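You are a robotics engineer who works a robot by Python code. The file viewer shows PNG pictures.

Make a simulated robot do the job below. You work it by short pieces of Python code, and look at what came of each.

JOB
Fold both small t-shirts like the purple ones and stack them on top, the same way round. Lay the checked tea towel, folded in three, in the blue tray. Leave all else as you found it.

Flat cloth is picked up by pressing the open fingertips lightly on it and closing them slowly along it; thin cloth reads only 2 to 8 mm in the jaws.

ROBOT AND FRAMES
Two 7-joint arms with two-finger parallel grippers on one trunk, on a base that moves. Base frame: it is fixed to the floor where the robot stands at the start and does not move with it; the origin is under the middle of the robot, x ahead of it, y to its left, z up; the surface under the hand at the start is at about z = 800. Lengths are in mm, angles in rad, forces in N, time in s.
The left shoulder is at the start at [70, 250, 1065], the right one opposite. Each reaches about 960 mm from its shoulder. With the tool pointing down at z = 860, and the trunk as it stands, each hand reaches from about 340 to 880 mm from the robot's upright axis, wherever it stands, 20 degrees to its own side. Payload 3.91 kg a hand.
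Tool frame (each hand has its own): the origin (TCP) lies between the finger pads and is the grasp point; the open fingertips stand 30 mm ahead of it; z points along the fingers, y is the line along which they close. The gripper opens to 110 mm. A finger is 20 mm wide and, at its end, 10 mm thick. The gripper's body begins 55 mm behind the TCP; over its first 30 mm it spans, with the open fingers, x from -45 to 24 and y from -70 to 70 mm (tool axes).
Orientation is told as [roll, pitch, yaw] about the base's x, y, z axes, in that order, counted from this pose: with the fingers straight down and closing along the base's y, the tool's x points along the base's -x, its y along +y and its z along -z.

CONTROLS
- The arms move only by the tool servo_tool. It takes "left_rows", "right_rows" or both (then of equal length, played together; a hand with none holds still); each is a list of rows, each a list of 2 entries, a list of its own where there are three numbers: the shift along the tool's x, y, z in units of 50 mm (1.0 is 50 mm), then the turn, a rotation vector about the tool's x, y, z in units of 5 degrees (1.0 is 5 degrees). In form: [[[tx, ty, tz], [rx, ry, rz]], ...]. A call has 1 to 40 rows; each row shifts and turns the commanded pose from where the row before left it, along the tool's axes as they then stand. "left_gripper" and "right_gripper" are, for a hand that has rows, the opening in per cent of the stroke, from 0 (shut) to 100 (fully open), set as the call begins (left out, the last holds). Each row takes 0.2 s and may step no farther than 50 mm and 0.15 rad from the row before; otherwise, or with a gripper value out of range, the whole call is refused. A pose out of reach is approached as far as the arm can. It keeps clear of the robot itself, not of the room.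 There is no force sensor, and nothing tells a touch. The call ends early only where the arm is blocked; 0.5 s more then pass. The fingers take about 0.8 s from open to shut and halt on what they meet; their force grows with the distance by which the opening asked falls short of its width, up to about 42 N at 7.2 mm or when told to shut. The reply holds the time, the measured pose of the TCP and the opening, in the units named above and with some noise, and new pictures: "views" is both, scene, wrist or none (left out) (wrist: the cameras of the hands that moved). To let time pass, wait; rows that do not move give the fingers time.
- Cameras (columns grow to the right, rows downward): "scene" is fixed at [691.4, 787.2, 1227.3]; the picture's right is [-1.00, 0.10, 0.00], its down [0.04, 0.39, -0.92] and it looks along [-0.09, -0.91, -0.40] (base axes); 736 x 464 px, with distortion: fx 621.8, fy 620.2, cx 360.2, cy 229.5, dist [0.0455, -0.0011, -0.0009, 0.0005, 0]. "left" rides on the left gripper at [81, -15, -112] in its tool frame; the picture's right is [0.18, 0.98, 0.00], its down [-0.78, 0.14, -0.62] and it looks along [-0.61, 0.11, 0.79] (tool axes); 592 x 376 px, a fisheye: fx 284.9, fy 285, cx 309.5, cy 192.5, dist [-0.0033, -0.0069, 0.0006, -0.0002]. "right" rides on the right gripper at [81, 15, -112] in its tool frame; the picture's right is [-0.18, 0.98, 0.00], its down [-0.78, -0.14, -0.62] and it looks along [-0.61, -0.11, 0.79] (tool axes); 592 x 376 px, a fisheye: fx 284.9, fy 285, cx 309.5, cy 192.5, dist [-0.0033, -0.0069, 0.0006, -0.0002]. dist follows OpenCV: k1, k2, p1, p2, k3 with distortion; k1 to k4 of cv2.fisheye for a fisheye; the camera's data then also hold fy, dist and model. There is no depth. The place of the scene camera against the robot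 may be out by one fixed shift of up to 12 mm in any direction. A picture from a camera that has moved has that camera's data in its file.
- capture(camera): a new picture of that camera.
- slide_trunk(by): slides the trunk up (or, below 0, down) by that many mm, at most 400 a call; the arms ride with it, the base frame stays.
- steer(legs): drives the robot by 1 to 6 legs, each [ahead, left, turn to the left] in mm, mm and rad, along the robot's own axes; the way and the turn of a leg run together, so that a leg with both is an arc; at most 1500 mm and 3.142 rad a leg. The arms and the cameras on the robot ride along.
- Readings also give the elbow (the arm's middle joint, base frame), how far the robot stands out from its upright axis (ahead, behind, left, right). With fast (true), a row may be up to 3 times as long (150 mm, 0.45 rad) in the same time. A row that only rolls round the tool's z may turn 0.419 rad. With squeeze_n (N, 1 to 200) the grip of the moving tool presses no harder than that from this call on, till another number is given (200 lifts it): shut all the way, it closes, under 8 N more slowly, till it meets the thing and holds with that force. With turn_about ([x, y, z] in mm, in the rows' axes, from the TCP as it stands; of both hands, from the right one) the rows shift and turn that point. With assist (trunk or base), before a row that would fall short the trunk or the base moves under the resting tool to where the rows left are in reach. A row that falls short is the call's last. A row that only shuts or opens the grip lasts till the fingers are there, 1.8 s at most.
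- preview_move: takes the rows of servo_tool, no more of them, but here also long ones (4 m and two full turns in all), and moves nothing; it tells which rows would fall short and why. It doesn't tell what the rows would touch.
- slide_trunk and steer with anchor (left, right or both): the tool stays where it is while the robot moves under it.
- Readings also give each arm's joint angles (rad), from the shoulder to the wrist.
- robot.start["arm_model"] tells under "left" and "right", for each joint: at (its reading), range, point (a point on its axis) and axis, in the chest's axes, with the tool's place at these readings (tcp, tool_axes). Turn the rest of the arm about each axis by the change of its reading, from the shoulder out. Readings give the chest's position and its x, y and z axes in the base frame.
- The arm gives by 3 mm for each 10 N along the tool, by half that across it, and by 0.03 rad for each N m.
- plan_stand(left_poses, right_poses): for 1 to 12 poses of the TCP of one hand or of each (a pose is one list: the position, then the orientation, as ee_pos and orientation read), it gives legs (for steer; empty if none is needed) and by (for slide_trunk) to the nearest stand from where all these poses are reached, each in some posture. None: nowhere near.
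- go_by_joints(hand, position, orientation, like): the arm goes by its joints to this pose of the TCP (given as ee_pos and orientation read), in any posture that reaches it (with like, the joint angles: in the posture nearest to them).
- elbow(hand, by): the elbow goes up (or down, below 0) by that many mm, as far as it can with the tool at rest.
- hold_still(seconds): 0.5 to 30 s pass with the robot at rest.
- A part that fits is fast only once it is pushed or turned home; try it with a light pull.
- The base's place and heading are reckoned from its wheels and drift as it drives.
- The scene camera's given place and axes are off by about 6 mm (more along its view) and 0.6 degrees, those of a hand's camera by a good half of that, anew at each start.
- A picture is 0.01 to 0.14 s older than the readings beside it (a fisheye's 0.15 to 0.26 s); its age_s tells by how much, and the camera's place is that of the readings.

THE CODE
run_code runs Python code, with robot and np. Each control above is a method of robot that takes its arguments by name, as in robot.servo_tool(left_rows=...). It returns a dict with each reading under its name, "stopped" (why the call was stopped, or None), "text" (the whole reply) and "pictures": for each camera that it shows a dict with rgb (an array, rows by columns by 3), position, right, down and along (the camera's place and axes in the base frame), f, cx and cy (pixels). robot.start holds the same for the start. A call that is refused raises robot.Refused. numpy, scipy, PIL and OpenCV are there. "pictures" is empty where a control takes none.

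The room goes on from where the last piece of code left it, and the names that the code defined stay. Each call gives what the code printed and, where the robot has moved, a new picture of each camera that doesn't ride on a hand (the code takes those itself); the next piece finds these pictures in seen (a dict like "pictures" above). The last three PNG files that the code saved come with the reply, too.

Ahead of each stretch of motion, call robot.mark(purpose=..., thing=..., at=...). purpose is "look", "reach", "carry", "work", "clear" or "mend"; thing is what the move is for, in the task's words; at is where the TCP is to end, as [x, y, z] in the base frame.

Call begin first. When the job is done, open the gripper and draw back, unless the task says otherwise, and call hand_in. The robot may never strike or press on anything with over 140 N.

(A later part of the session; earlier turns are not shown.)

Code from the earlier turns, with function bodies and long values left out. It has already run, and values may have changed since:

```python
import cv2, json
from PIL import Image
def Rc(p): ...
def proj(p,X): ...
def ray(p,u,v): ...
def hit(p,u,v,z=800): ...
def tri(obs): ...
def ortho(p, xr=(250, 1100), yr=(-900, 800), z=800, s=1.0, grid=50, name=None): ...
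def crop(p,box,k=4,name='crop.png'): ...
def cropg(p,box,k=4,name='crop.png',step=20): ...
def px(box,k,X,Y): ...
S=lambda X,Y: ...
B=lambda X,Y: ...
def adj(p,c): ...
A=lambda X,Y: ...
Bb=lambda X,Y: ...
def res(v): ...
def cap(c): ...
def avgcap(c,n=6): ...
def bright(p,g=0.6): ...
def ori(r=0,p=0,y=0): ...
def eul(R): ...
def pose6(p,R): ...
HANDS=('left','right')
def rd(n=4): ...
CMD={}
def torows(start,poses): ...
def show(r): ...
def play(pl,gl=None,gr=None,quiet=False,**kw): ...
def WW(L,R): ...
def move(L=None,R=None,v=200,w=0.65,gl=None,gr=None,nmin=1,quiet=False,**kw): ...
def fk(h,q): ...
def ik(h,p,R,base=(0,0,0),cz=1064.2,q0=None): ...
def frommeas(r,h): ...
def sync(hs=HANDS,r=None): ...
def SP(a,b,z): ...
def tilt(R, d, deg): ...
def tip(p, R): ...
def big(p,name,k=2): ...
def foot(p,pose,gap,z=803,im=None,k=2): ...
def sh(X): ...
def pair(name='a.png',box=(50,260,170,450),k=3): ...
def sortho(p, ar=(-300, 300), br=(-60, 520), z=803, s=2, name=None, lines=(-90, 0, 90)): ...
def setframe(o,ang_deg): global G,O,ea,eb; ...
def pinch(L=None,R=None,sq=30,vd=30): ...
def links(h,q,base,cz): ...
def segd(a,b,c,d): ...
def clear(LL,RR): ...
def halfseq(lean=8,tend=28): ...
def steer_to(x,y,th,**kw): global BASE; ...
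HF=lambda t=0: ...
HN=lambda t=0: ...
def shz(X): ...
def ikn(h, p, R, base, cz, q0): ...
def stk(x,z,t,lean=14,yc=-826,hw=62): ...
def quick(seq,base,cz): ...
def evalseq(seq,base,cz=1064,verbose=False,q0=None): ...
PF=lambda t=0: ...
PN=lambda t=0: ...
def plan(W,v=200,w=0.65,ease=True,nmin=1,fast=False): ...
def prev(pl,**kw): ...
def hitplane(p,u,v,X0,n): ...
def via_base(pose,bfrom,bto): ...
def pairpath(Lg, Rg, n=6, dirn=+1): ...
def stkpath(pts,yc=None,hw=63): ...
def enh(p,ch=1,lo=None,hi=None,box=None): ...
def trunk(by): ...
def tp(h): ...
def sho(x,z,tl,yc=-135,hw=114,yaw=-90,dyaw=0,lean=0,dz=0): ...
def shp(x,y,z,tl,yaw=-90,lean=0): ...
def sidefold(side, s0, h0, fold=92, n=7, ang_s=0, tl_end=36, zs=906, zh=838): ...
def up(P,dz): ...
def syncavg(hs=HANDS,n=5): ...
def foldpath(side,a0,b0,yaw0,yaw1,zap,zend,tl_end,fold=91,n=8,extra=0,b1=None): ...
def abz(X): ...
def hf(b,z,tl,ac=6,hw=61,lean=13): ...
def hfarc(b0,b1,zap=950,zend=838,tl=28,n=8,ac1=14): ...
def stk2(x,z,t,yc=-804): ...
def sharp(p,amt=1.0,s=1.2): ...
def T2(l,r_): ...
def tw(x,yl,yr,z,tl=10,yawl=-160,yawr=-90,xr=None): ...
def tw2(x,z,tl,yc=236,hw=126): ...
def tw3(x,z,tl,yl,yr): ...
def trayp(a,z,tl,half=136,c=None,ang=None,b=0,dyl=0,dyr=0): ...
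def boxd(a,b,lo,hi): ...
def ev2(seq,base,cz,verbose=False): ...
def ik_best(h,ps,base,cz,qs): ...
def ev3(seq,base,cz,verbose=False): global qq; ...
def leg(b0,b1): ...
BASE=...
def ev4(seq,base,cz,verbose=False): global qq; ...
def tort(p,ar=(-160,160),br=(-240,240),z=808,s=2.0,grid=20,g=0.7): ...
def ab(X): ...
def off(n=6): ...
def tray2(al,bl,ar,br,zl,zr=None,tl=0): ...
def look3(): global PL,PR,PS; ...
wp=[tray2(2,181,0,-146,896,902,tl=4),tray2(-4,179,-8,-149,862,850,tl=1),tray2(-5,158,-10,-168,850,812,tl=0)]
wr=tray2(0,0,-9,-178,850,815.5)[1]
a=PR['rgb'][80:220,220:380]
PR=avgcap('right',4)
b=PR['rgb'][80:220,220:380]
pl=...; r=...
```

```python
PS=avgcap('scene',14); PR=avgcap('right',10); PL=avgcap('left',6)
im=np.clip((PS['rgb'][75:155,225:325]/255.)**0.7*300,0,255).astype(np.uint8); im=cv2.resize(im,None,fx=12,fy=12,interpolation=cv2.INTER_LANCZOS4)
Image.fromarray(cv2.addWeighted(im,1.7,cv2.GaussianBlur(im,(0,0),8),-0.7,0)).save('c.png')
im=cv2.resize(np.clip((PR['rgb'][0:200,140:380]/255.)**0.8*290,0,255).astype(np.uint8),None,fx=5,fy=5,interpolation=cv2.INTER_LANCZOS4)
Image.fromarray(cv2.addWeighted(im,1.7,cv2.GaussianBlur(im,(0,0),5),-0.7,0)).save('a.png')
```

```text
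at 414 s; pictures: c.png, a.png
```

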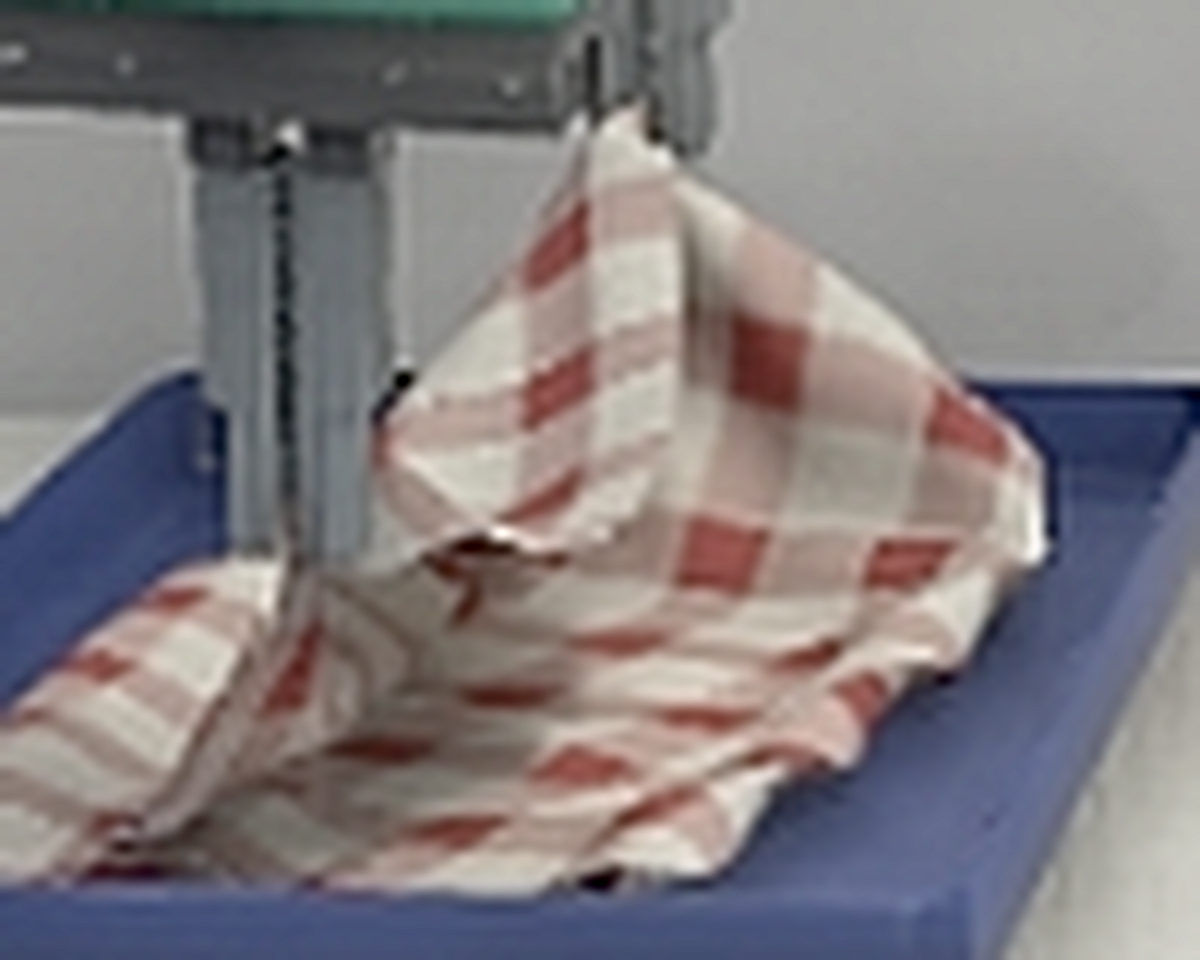

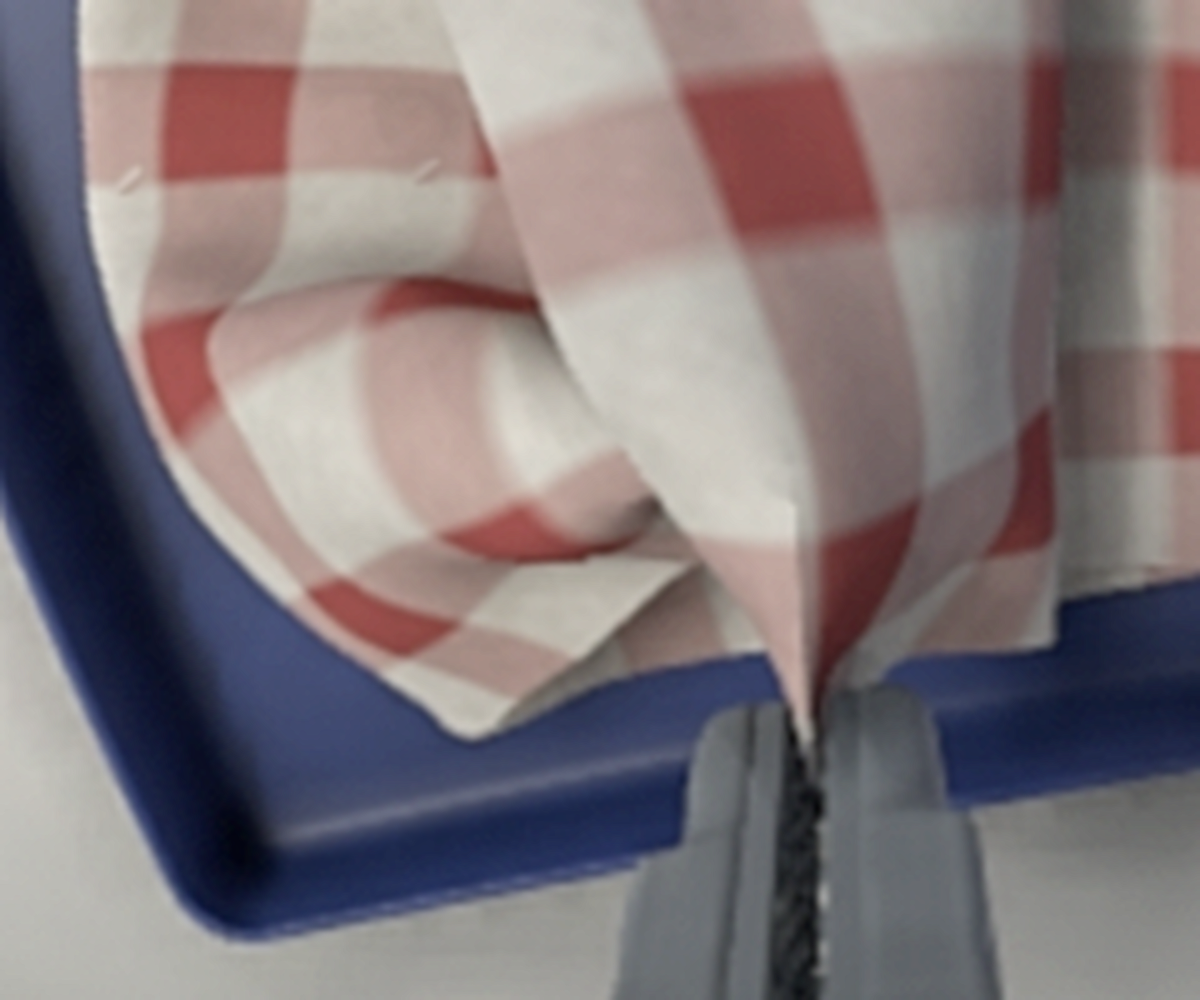

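```python
S=lambda x,y:(PS,225+(x+0.5)/12-0.5,75+(y+0.5)/12-0.5); H=lambda x,y:(PR,140+(x+0.5)/5-0.5,(y+0.5)/5-0.5)
# scene offset from the right fingertips
t=CMD['right'][0]+30*CMD['right'][1][:,2]; print('tip',ab(t),(proj(PS,t[None])[0]-[225,75]+0.5)*12)
t=CMD['left'][0]+30*CMD['left'][1][:,2]; print('tip',ab(t),(proj(PS,t[None])[0]-[225,75]+0.5)*12)
for sn,s in dict(R1=(770,360),R2=(960,425),R3=(720,550),R4=(905,565)).items():
    for hn,h in dict(A=(440,295),B=(180,370),C=(490,535),D=(385,620),E=(230,120),F=(520,150)).items():
        X,e=tri([S(*s),H(*h)]); 
        if max(e)<8: print(sn,hn,ab(X),np.round(e,1))
```

```text
tip [  -2. -172.  892.] [683.2100278  134.15266123]
tip [  2. 162. 882.] [332.86652346 524.13377932]
R1 A [ -36.8 -108.8  855.6] [5.1 5.1]
R1 F [-30.9 -95.4 856.1] [3.6 3.6]
R2 B [ -79.6 -109.1  842.6] [5.7 5.7]
R2 C [ -60.  -155.4  826.3] [7.1 7.1]
R2 D [ -69.2 -160.2  829.6] [3.6 3.6]
R2 E [-73.3 -80.  844.1] [6.4 6.4]
R3 F [-28.  -94.3 815.6] [7. 7.]
R4 A [ -57.4 -117.   804.8] [1.8 1.8]
R4 C [ -56.3 -160.5  796.4] [5. 5.]
R4 E [-71.3 -76.1 817.8] [5.2 5.2]
at 414 s; pictures: none, as the robot has not moved
```

```python
w=tray2(14,165,12,-172,985,997,tl=8)
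pl=plan(WW([w[0]],[w[1]]),120)
if prev(pl):
    robot.mark(purpose='mend',thing='checked tea towel',at=w[0][0].round().tolist())
    r=play(pl); look3()
```

```text
6 rows: every row is in reach
left [ 813.2 -639.3 1011.6] [  8.2  -0.1 -99.5] gap 2.1 cmd [ 812.2 -635.9 1014.7] q [1.583, 0.209, -1.663, 1.073, 1.494, -1.429, -0.461]
right [ 752.3 -969.6 1025.2] [  8.    0.1 -99.5] gap 3.1 cmd [ 754.  -967.9 1026.7] q [1.527, 0.417, -1.485, 0.785, -1.665, 1.447, -1.44]
t 415.2 stopped None base [98.4, -394.5, -0.403] chest [103.6, -396.2, 1226.6]
at 415 s; pictures: scene, b.png, c.png, a.png
```

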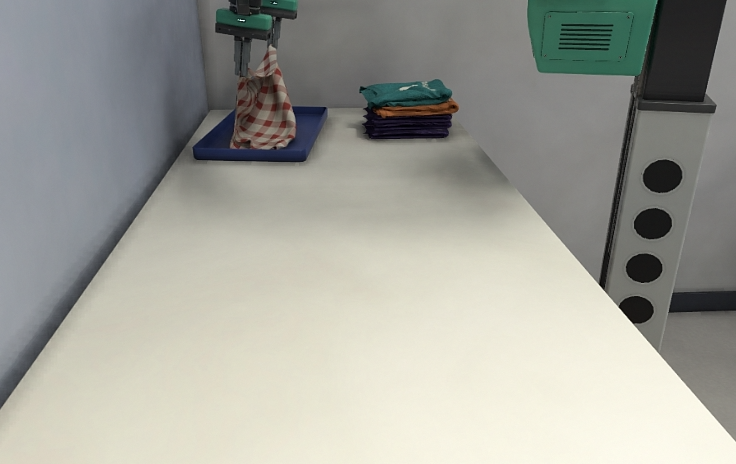

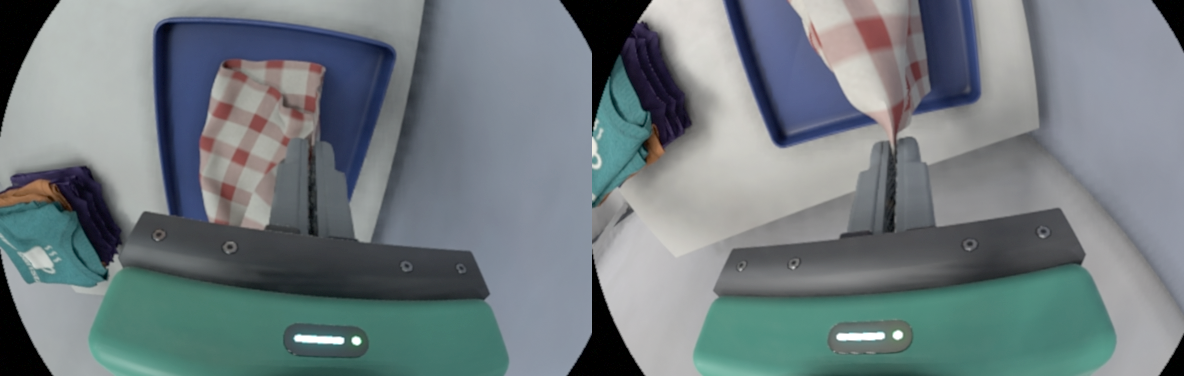

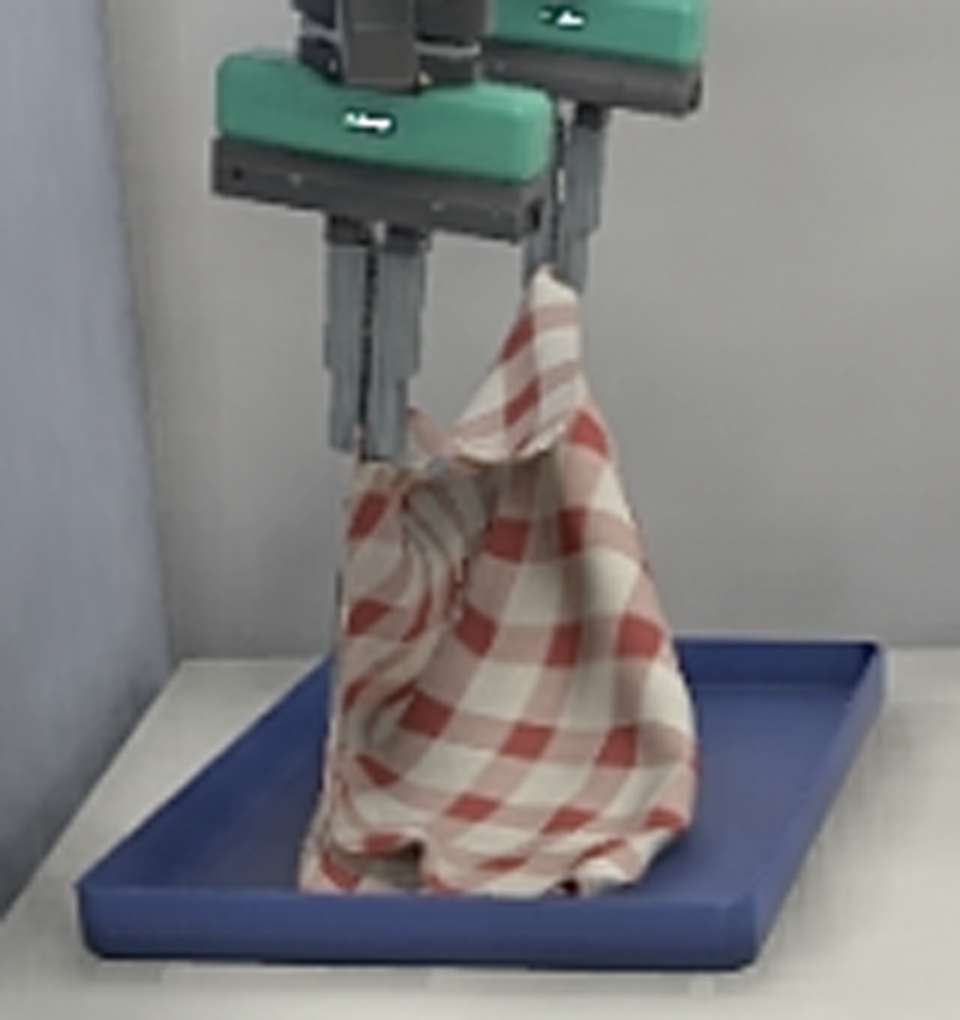

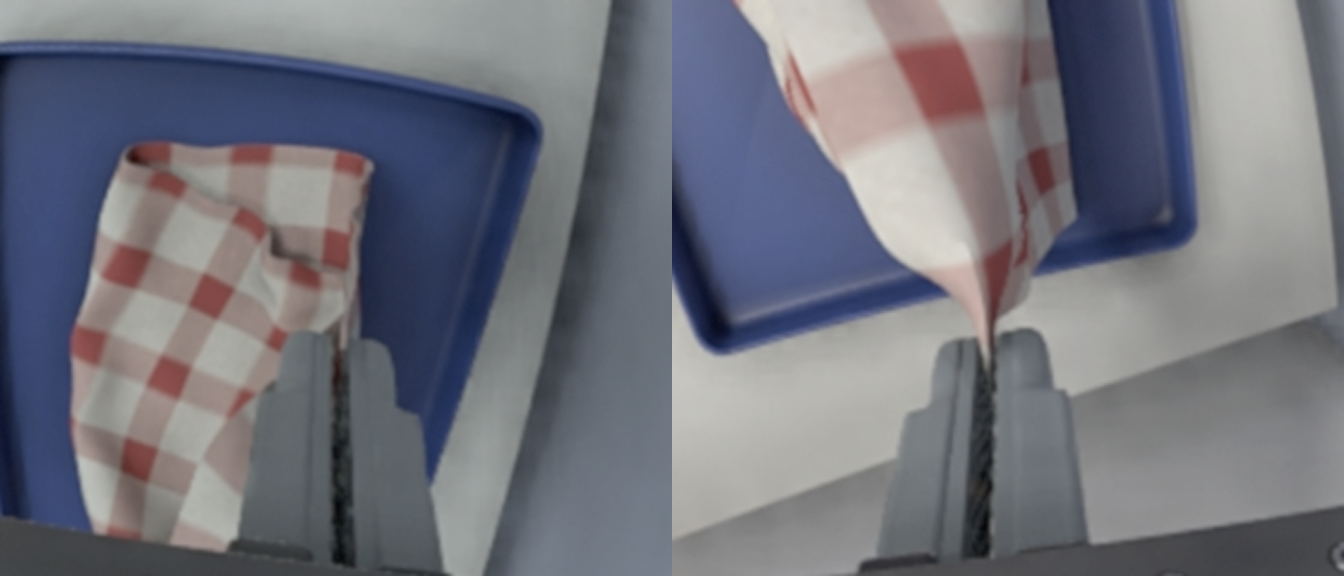

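```python
PS=avgcap('scene',12); PR=avgcap('right',10); PL=avgcap('left',8)
Image.fromarray(tort(PL,br=(-160,240),s=2.6)).save('b.png')
im=np.clip((PS['rgb'][35:160,220:320]/255.)**0.7*300,0,255).astype(np.uint8); im=cv2.resize(im,None,fx=9,fy=9,interpolation=cv2.INTER_LANCZOS4)
Image.fromarray(cv2.addWeighted(im,1.7,cv2.GaussianBlur(im,(0,0),6),-0.7,0)).save('c.png')
im=cv2.resize(np.clip((PR['rgb'][30:170,220:360]/255.)**1.0*300,0,255).astype(np.uint8),None,fx=7,fy=7,interpolation=cv2.INTER_LANCZOS4)
Image.fromarray(cv2.addWeighted(im,2.0,cv2.GaussianBlur(im,(0,0),7),-1.0,0)).save('a.png')
```

```text
at 415 s; pictures: b.png, c.png, a.png
```

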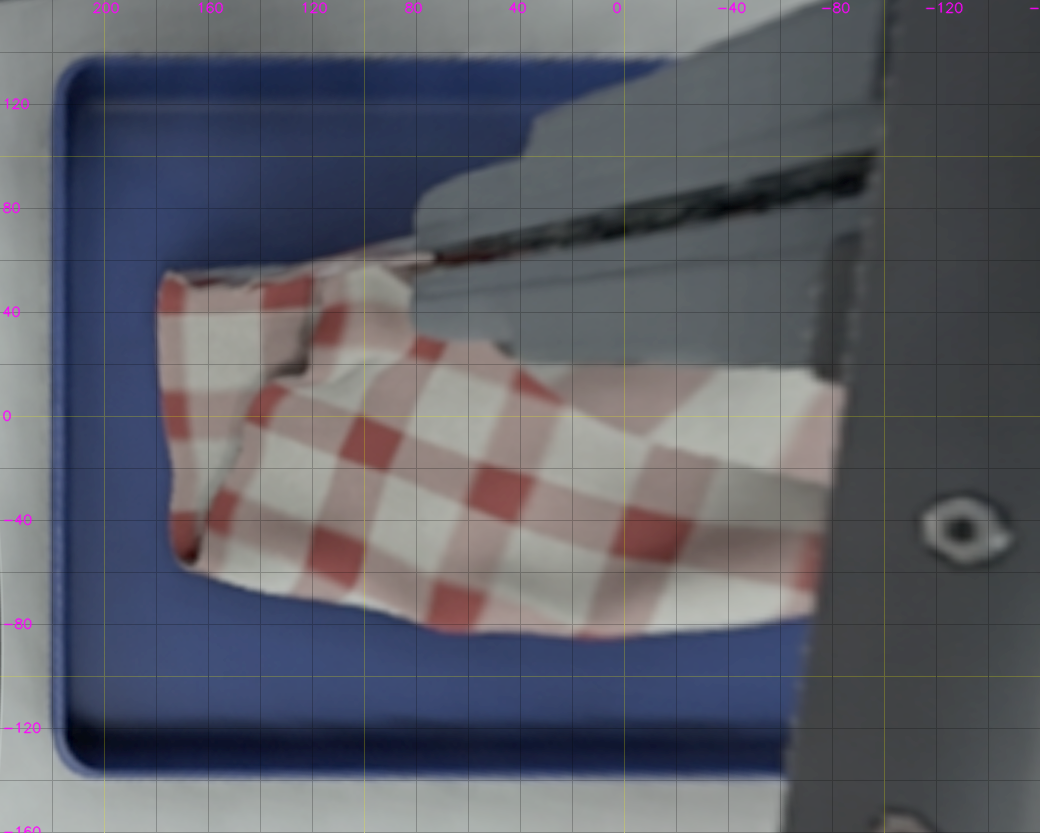

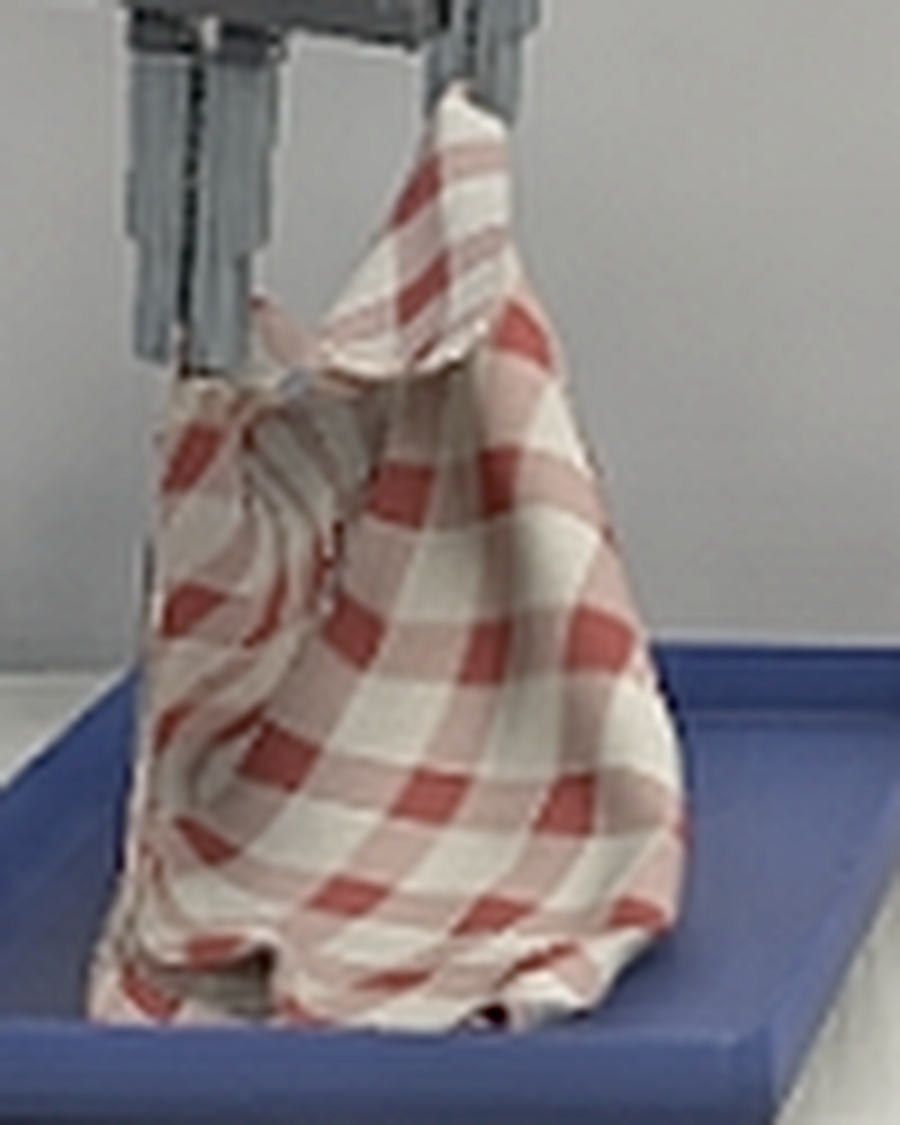

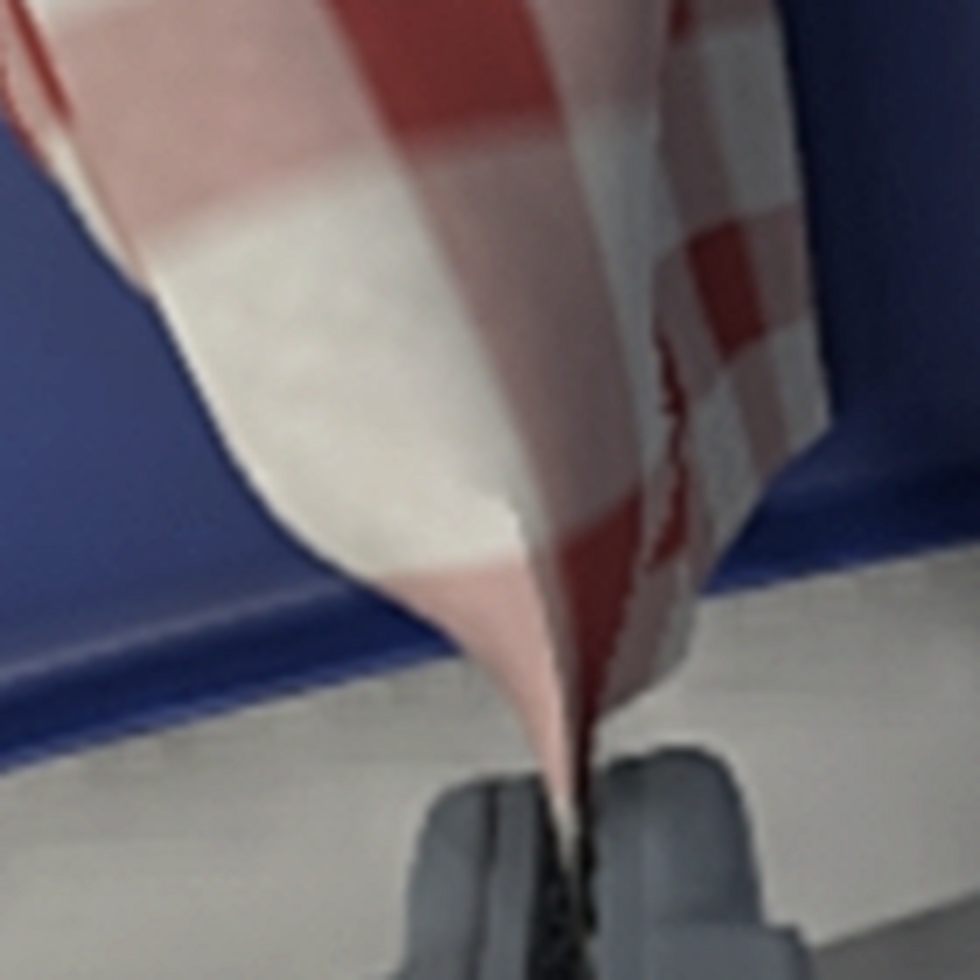

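```python
o=off(5); print(o)
for h in HANDS: CMD[h]=(CMD[h][0]+o[h],CMD[h][1])
wp=[tray2(0,95,8,-174,930,975,tl=8),tray2(-30,35,2,-176,860,955,tl=8),tray2(-46,16,0,-176,825,950,tl=8),tray2(-48,14,0,-176,805,950,tl=8)]
print(ev4(wp,BASE,1227))
pl=plan(WW([w[0] for w in wp],[w[1] for w in wp]),[130,120,80,35])
if prev(pl):
    robot.mark(purpose='mend',thing='checked tea towel',at=wp[-1][0][0].round().tolist())
    r=play(pl); print(off(3)); look3()
```

```text
{'left': array([ 1. , -2.1,  0.1]), 'right': array([-0.8, -0.7, -1.1])}
(59, 0.0, -941, 94, np.float64(0.17))
15 rows: every row is in reach
left [ 724.4 -775.3  836.9] [  8.2  -0.2 -99.5] gap 2.1 cmd [ 725.9 -774.5  834.7] q [1.319, -0.237, -1.752, 0.569, 1.403, -1.229, -0.463]
right [ 742.  -970.7  979.2] [  8.    0.1 -99.5] gap 3.1 cmd [ 741.5 -969.8  979.7] q [1.464, 0.443, -1.497, 0.824, -1.679, 1.384, -1.424]
t 419.3 stopped None base [98.4, -394.4, -0.403] chest [102.1, -394.8, 1226.6]
{'left': array([-1.9, -1.7,  4.8]), 'right': array([ 1.6, -0.3, -0.1])}
at 419 s; pictures: scene, b.png, c.png, a.png
```

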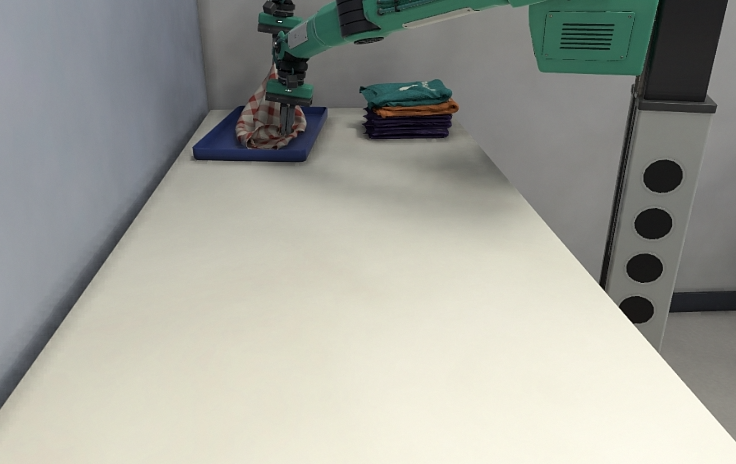

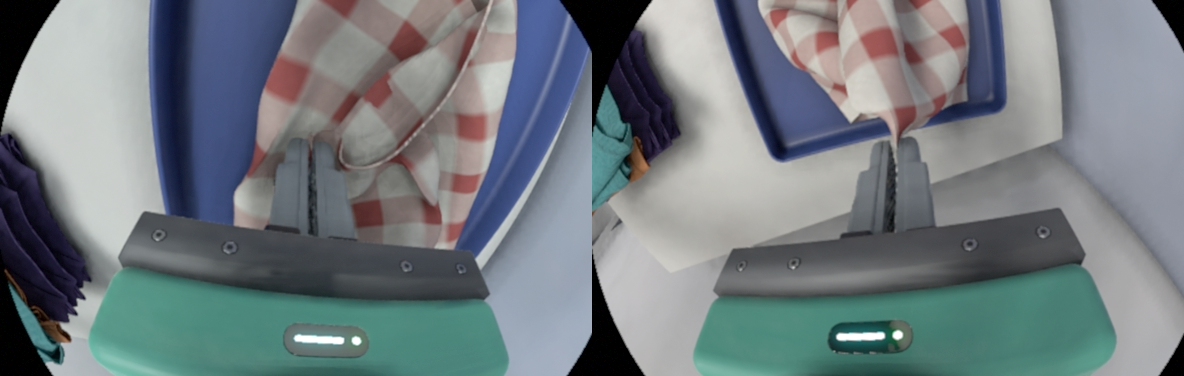

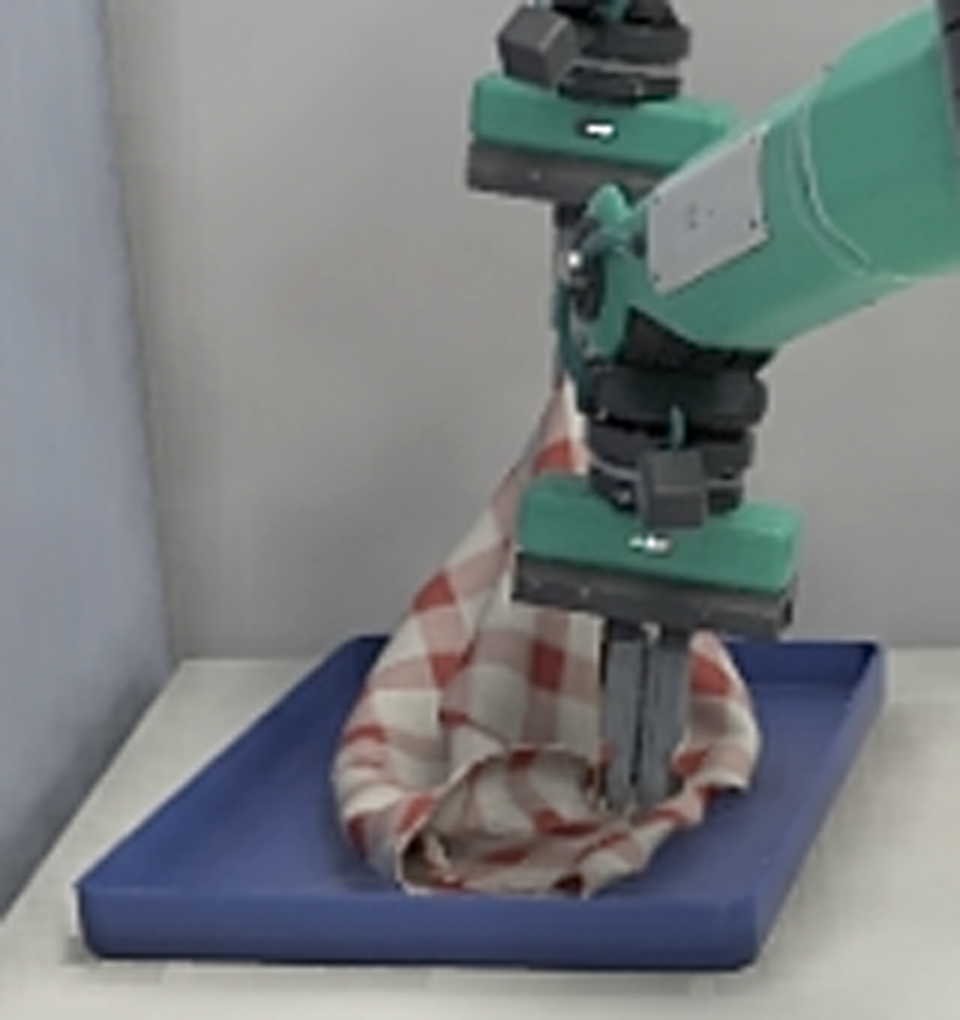

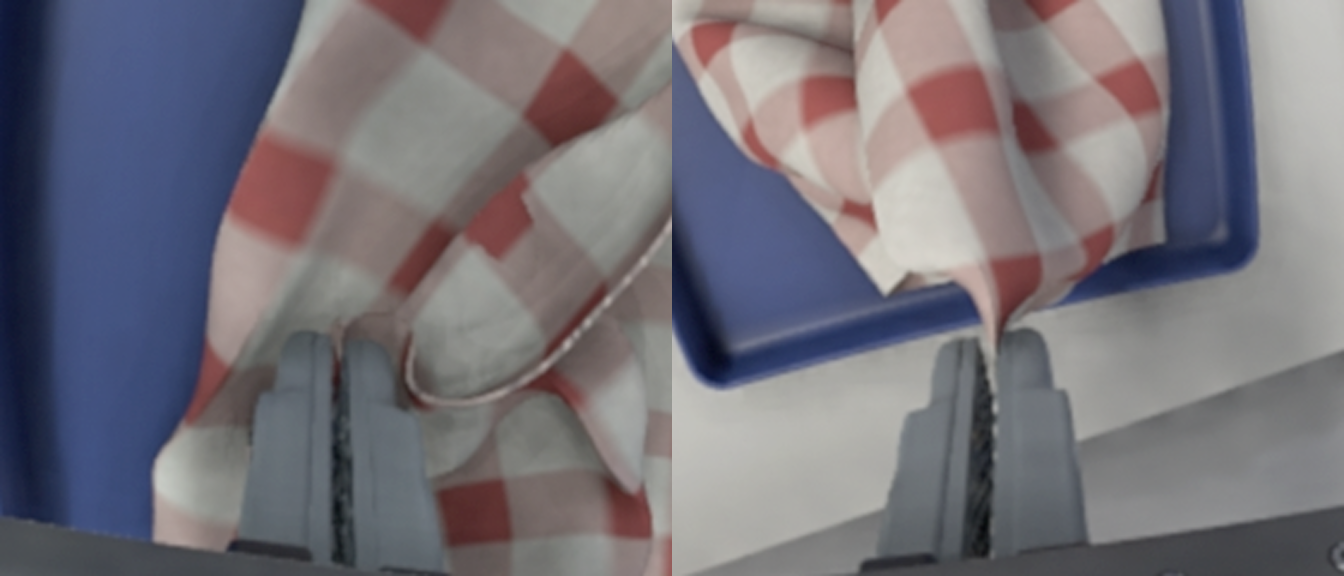

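```python
w=tray2(-48,14,8,-177,805,1015,tl=8)
robot.mark(purpose='mend',thing='checked tea towel',at=w[1][0].round().tolist())
pl=plan(WW(None,[w[1]]),60)
if prev(pl):
    r=play(pl); print(off(3)); look3()
```

```text
7 rows: every row is in reach
left [ 725.1 -778.3  838.2] [  8.5  -0.5 -99.5] gap 2.1 cmd [ 725.9 -774.5  834.7] q [1.318, -0.239, -1.751, 0.565, 1.401, -1.222, -0.464]
right [ 750.  -973.1 1043.5] [  7.9   0.1 -99.4] gap 3.1 cmd [ 749.3 -972.2 1044.7] q [1.548, 0.424, -1.48, 0.785, -1.658, 1.471, -1.449]
t 421.1 stopped None base [98.5, -394.5, -0.403] chest [102.0, -396.6, 1227.4]
{'left': array([-1.1, -2.2,  3.6]), 'right': array([ 1.1, -0.8, -1.5])}
at 422 s; pictures: scene, b.png, c.png, a.png
```

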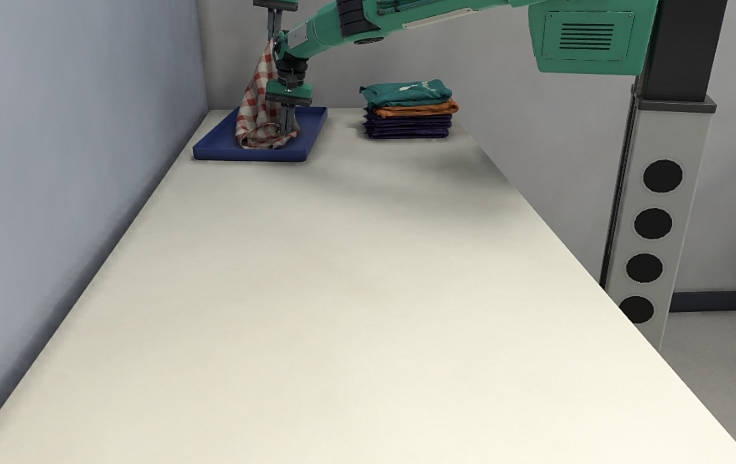

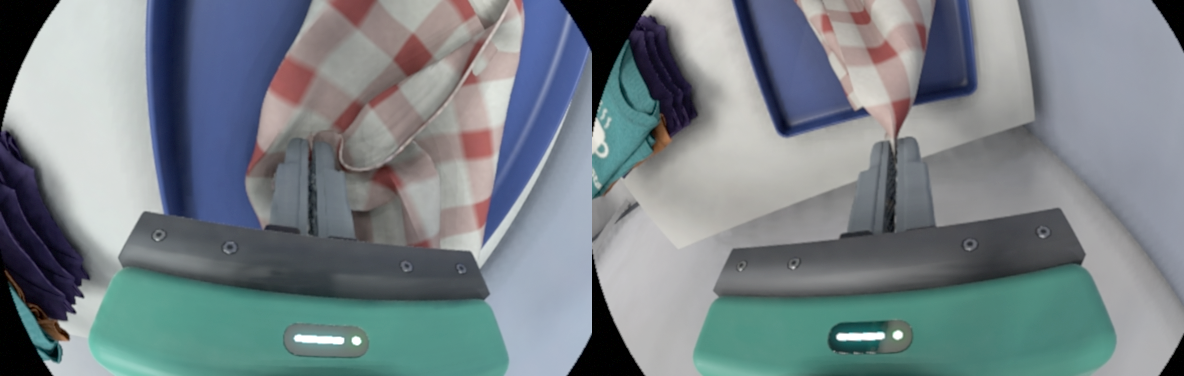

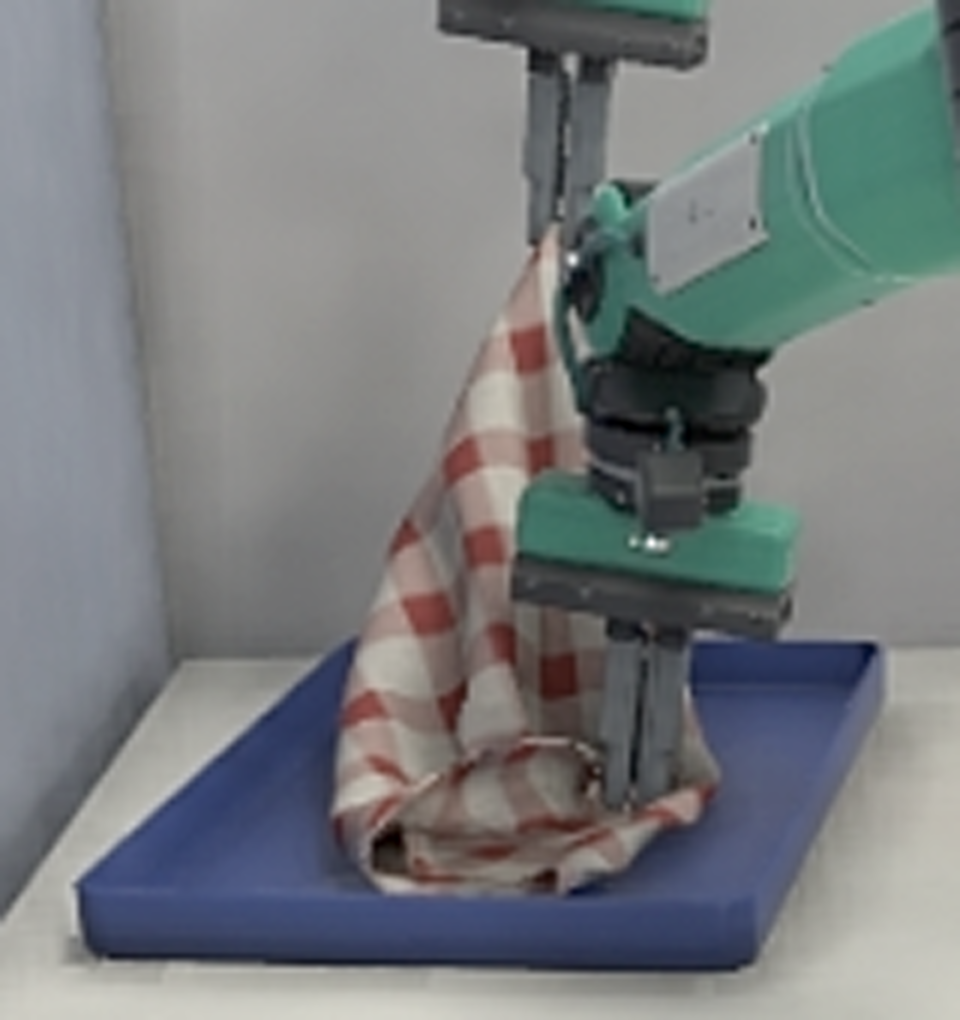

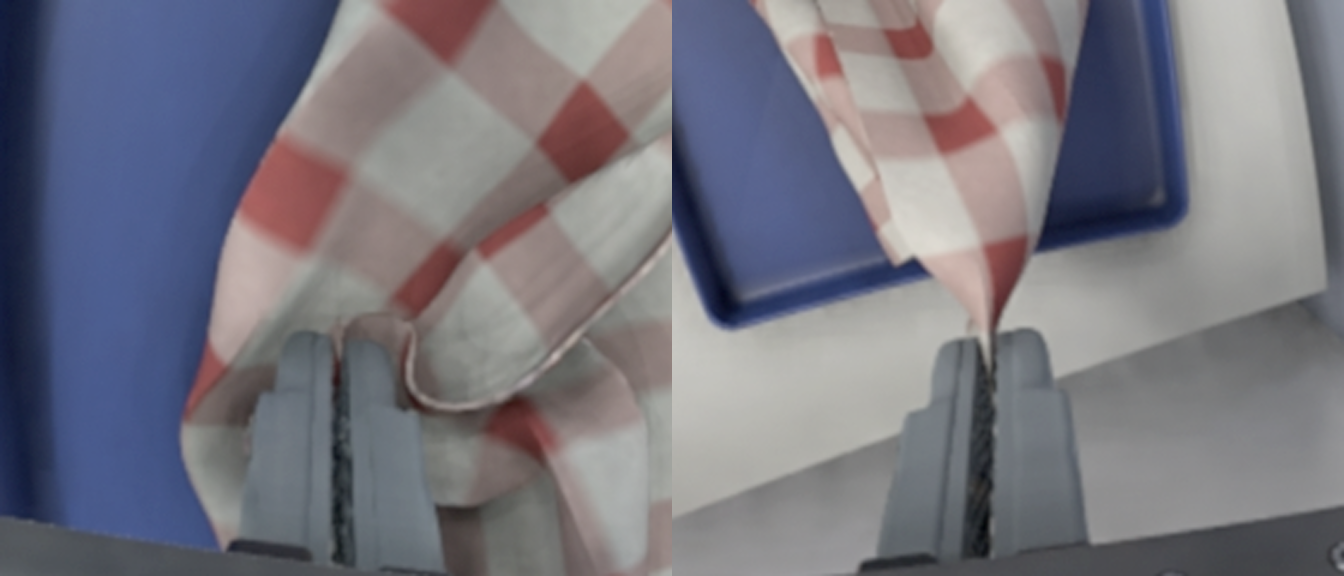

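```python
w=tray2(-48,14,10,-177,805,1060,tl=8)
robot.mark(purpose='mend',thing='checked tea towel',at=w[1][0].round().tolist())
pl=plan(WW(None,[w[1]]),55)
if prev(pl):
    r=play(pl); print(off(3)); look3()
```

```text
6 rows: every row is in reach
left [ 724.  -779.5  839.9] [  8.4  -0.6 -99.5] gap 2.1 cmd [ 725.9 -774.5  834.7] q [1.321, -0.237, -1.749, 0.571, 1.403, -1.22, -0.461]
right [ 751.4 -970.1 1085.5] [  7.6   0.3 -99.3] gap 3.0 cmd [ 751.2 -972.5 1089.7] q [1.604, 0.408, -1.473, 0.766, -1.644, 1.534, -1.456]
t 423.1 stopped None base [98.4, -394.4, -0.403] chest [102.3, -396.4, 1227.4]
{'left': array([-1.7, -2.1,  4.7]), 'right': array([ 1.2,  1.7, -3.6])}
at 424 s; pictures: scene, b.png, c.png, a.png
```

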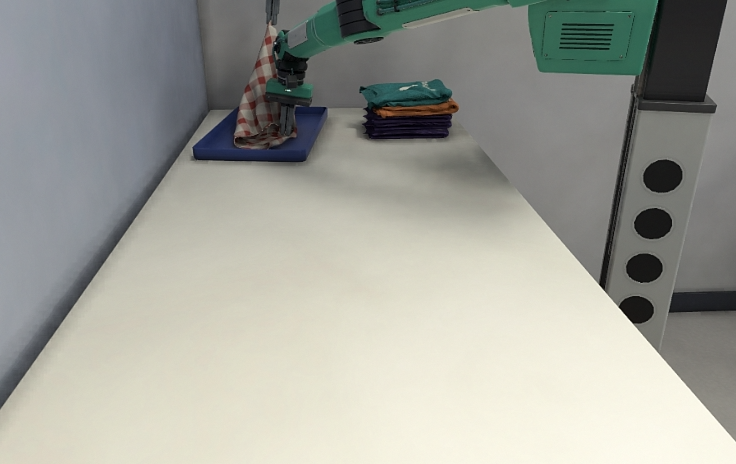

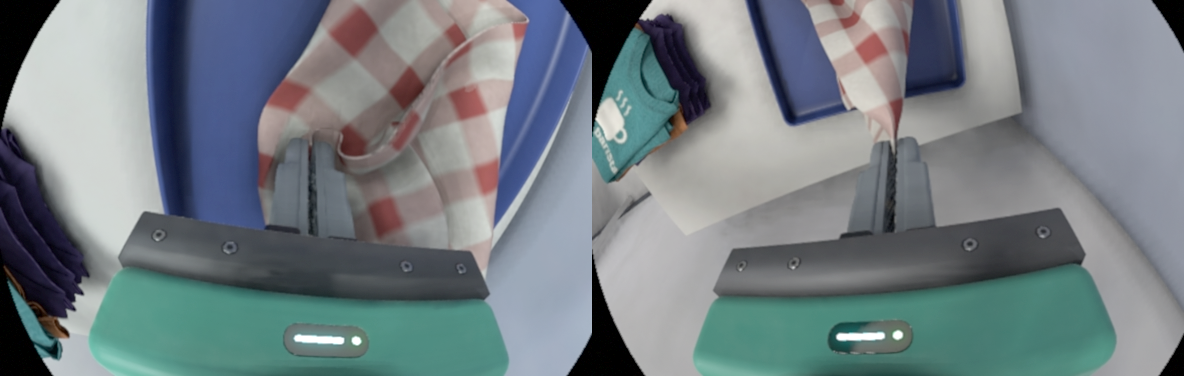

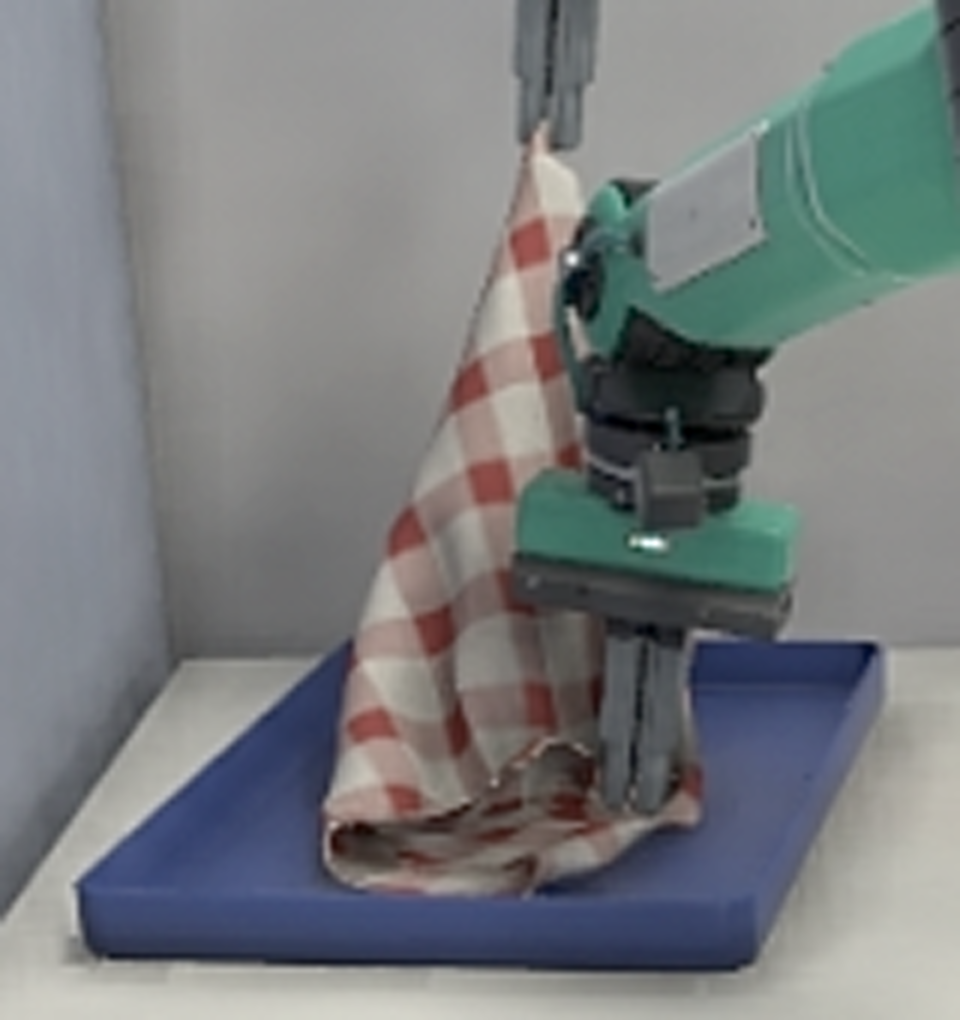

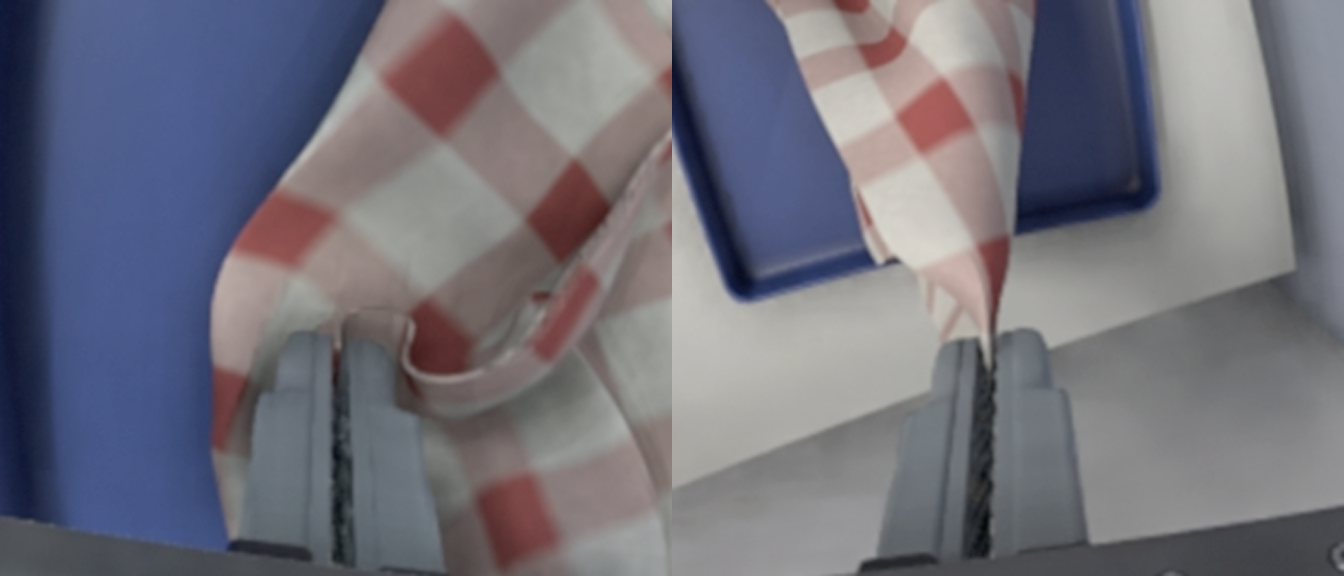

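```python
PS=avgcap('scene',12); PR=avgcap('right',12); PL=avgcap('left',8)
im=cv2.resize(np.clip((PR['rgb'][0:170,190:350]/255.)**1.1*320,0,255).astype(np.uint8),None,fx=6.5,fy=6.5,interpolation=cv2.INTER_LANCZOS4)
Image.fromarray(cv2.addWeighted(im,2.0,cv2.GaussianBlur(im,(0,0),7),-1.0,0)).save('a.png')
im=np.clip((PS['rgb'][10:160,220:320]/255.)**0.7*300,0,255).astype(np.uint8); im=cv2.resize(im,None,fx=8,fy=8,interpolation=cv2.INTER_LANCZOS4)
Image.fromarray(cv2.addWeighted(im,1.7,cv2.GaussianBlur(im,(0,0),6),-0.7,0)).save('c.png')
im=cv2.resize(np.clip((PL['rgb'][0:290,220:540]/255.)**0.7*290,0,255).astype(np.uint8),None,fx=3.5,fy=3.5,interpolation=cv2.INTER_LANCZOS4)
Image.fromarray(cv2.addWeighted(im,1.8,cv2.GaussianBlur(im,(0,0),4),-0.8,0)).save('b.png')
print(off(10))
```

```text
{'left': array([-1.8, -2.3,  3. ]), 'right': array([ 0.1,  1.3, -3.5])}
at 424 s; pictures: a.png, c.png, b.png
```

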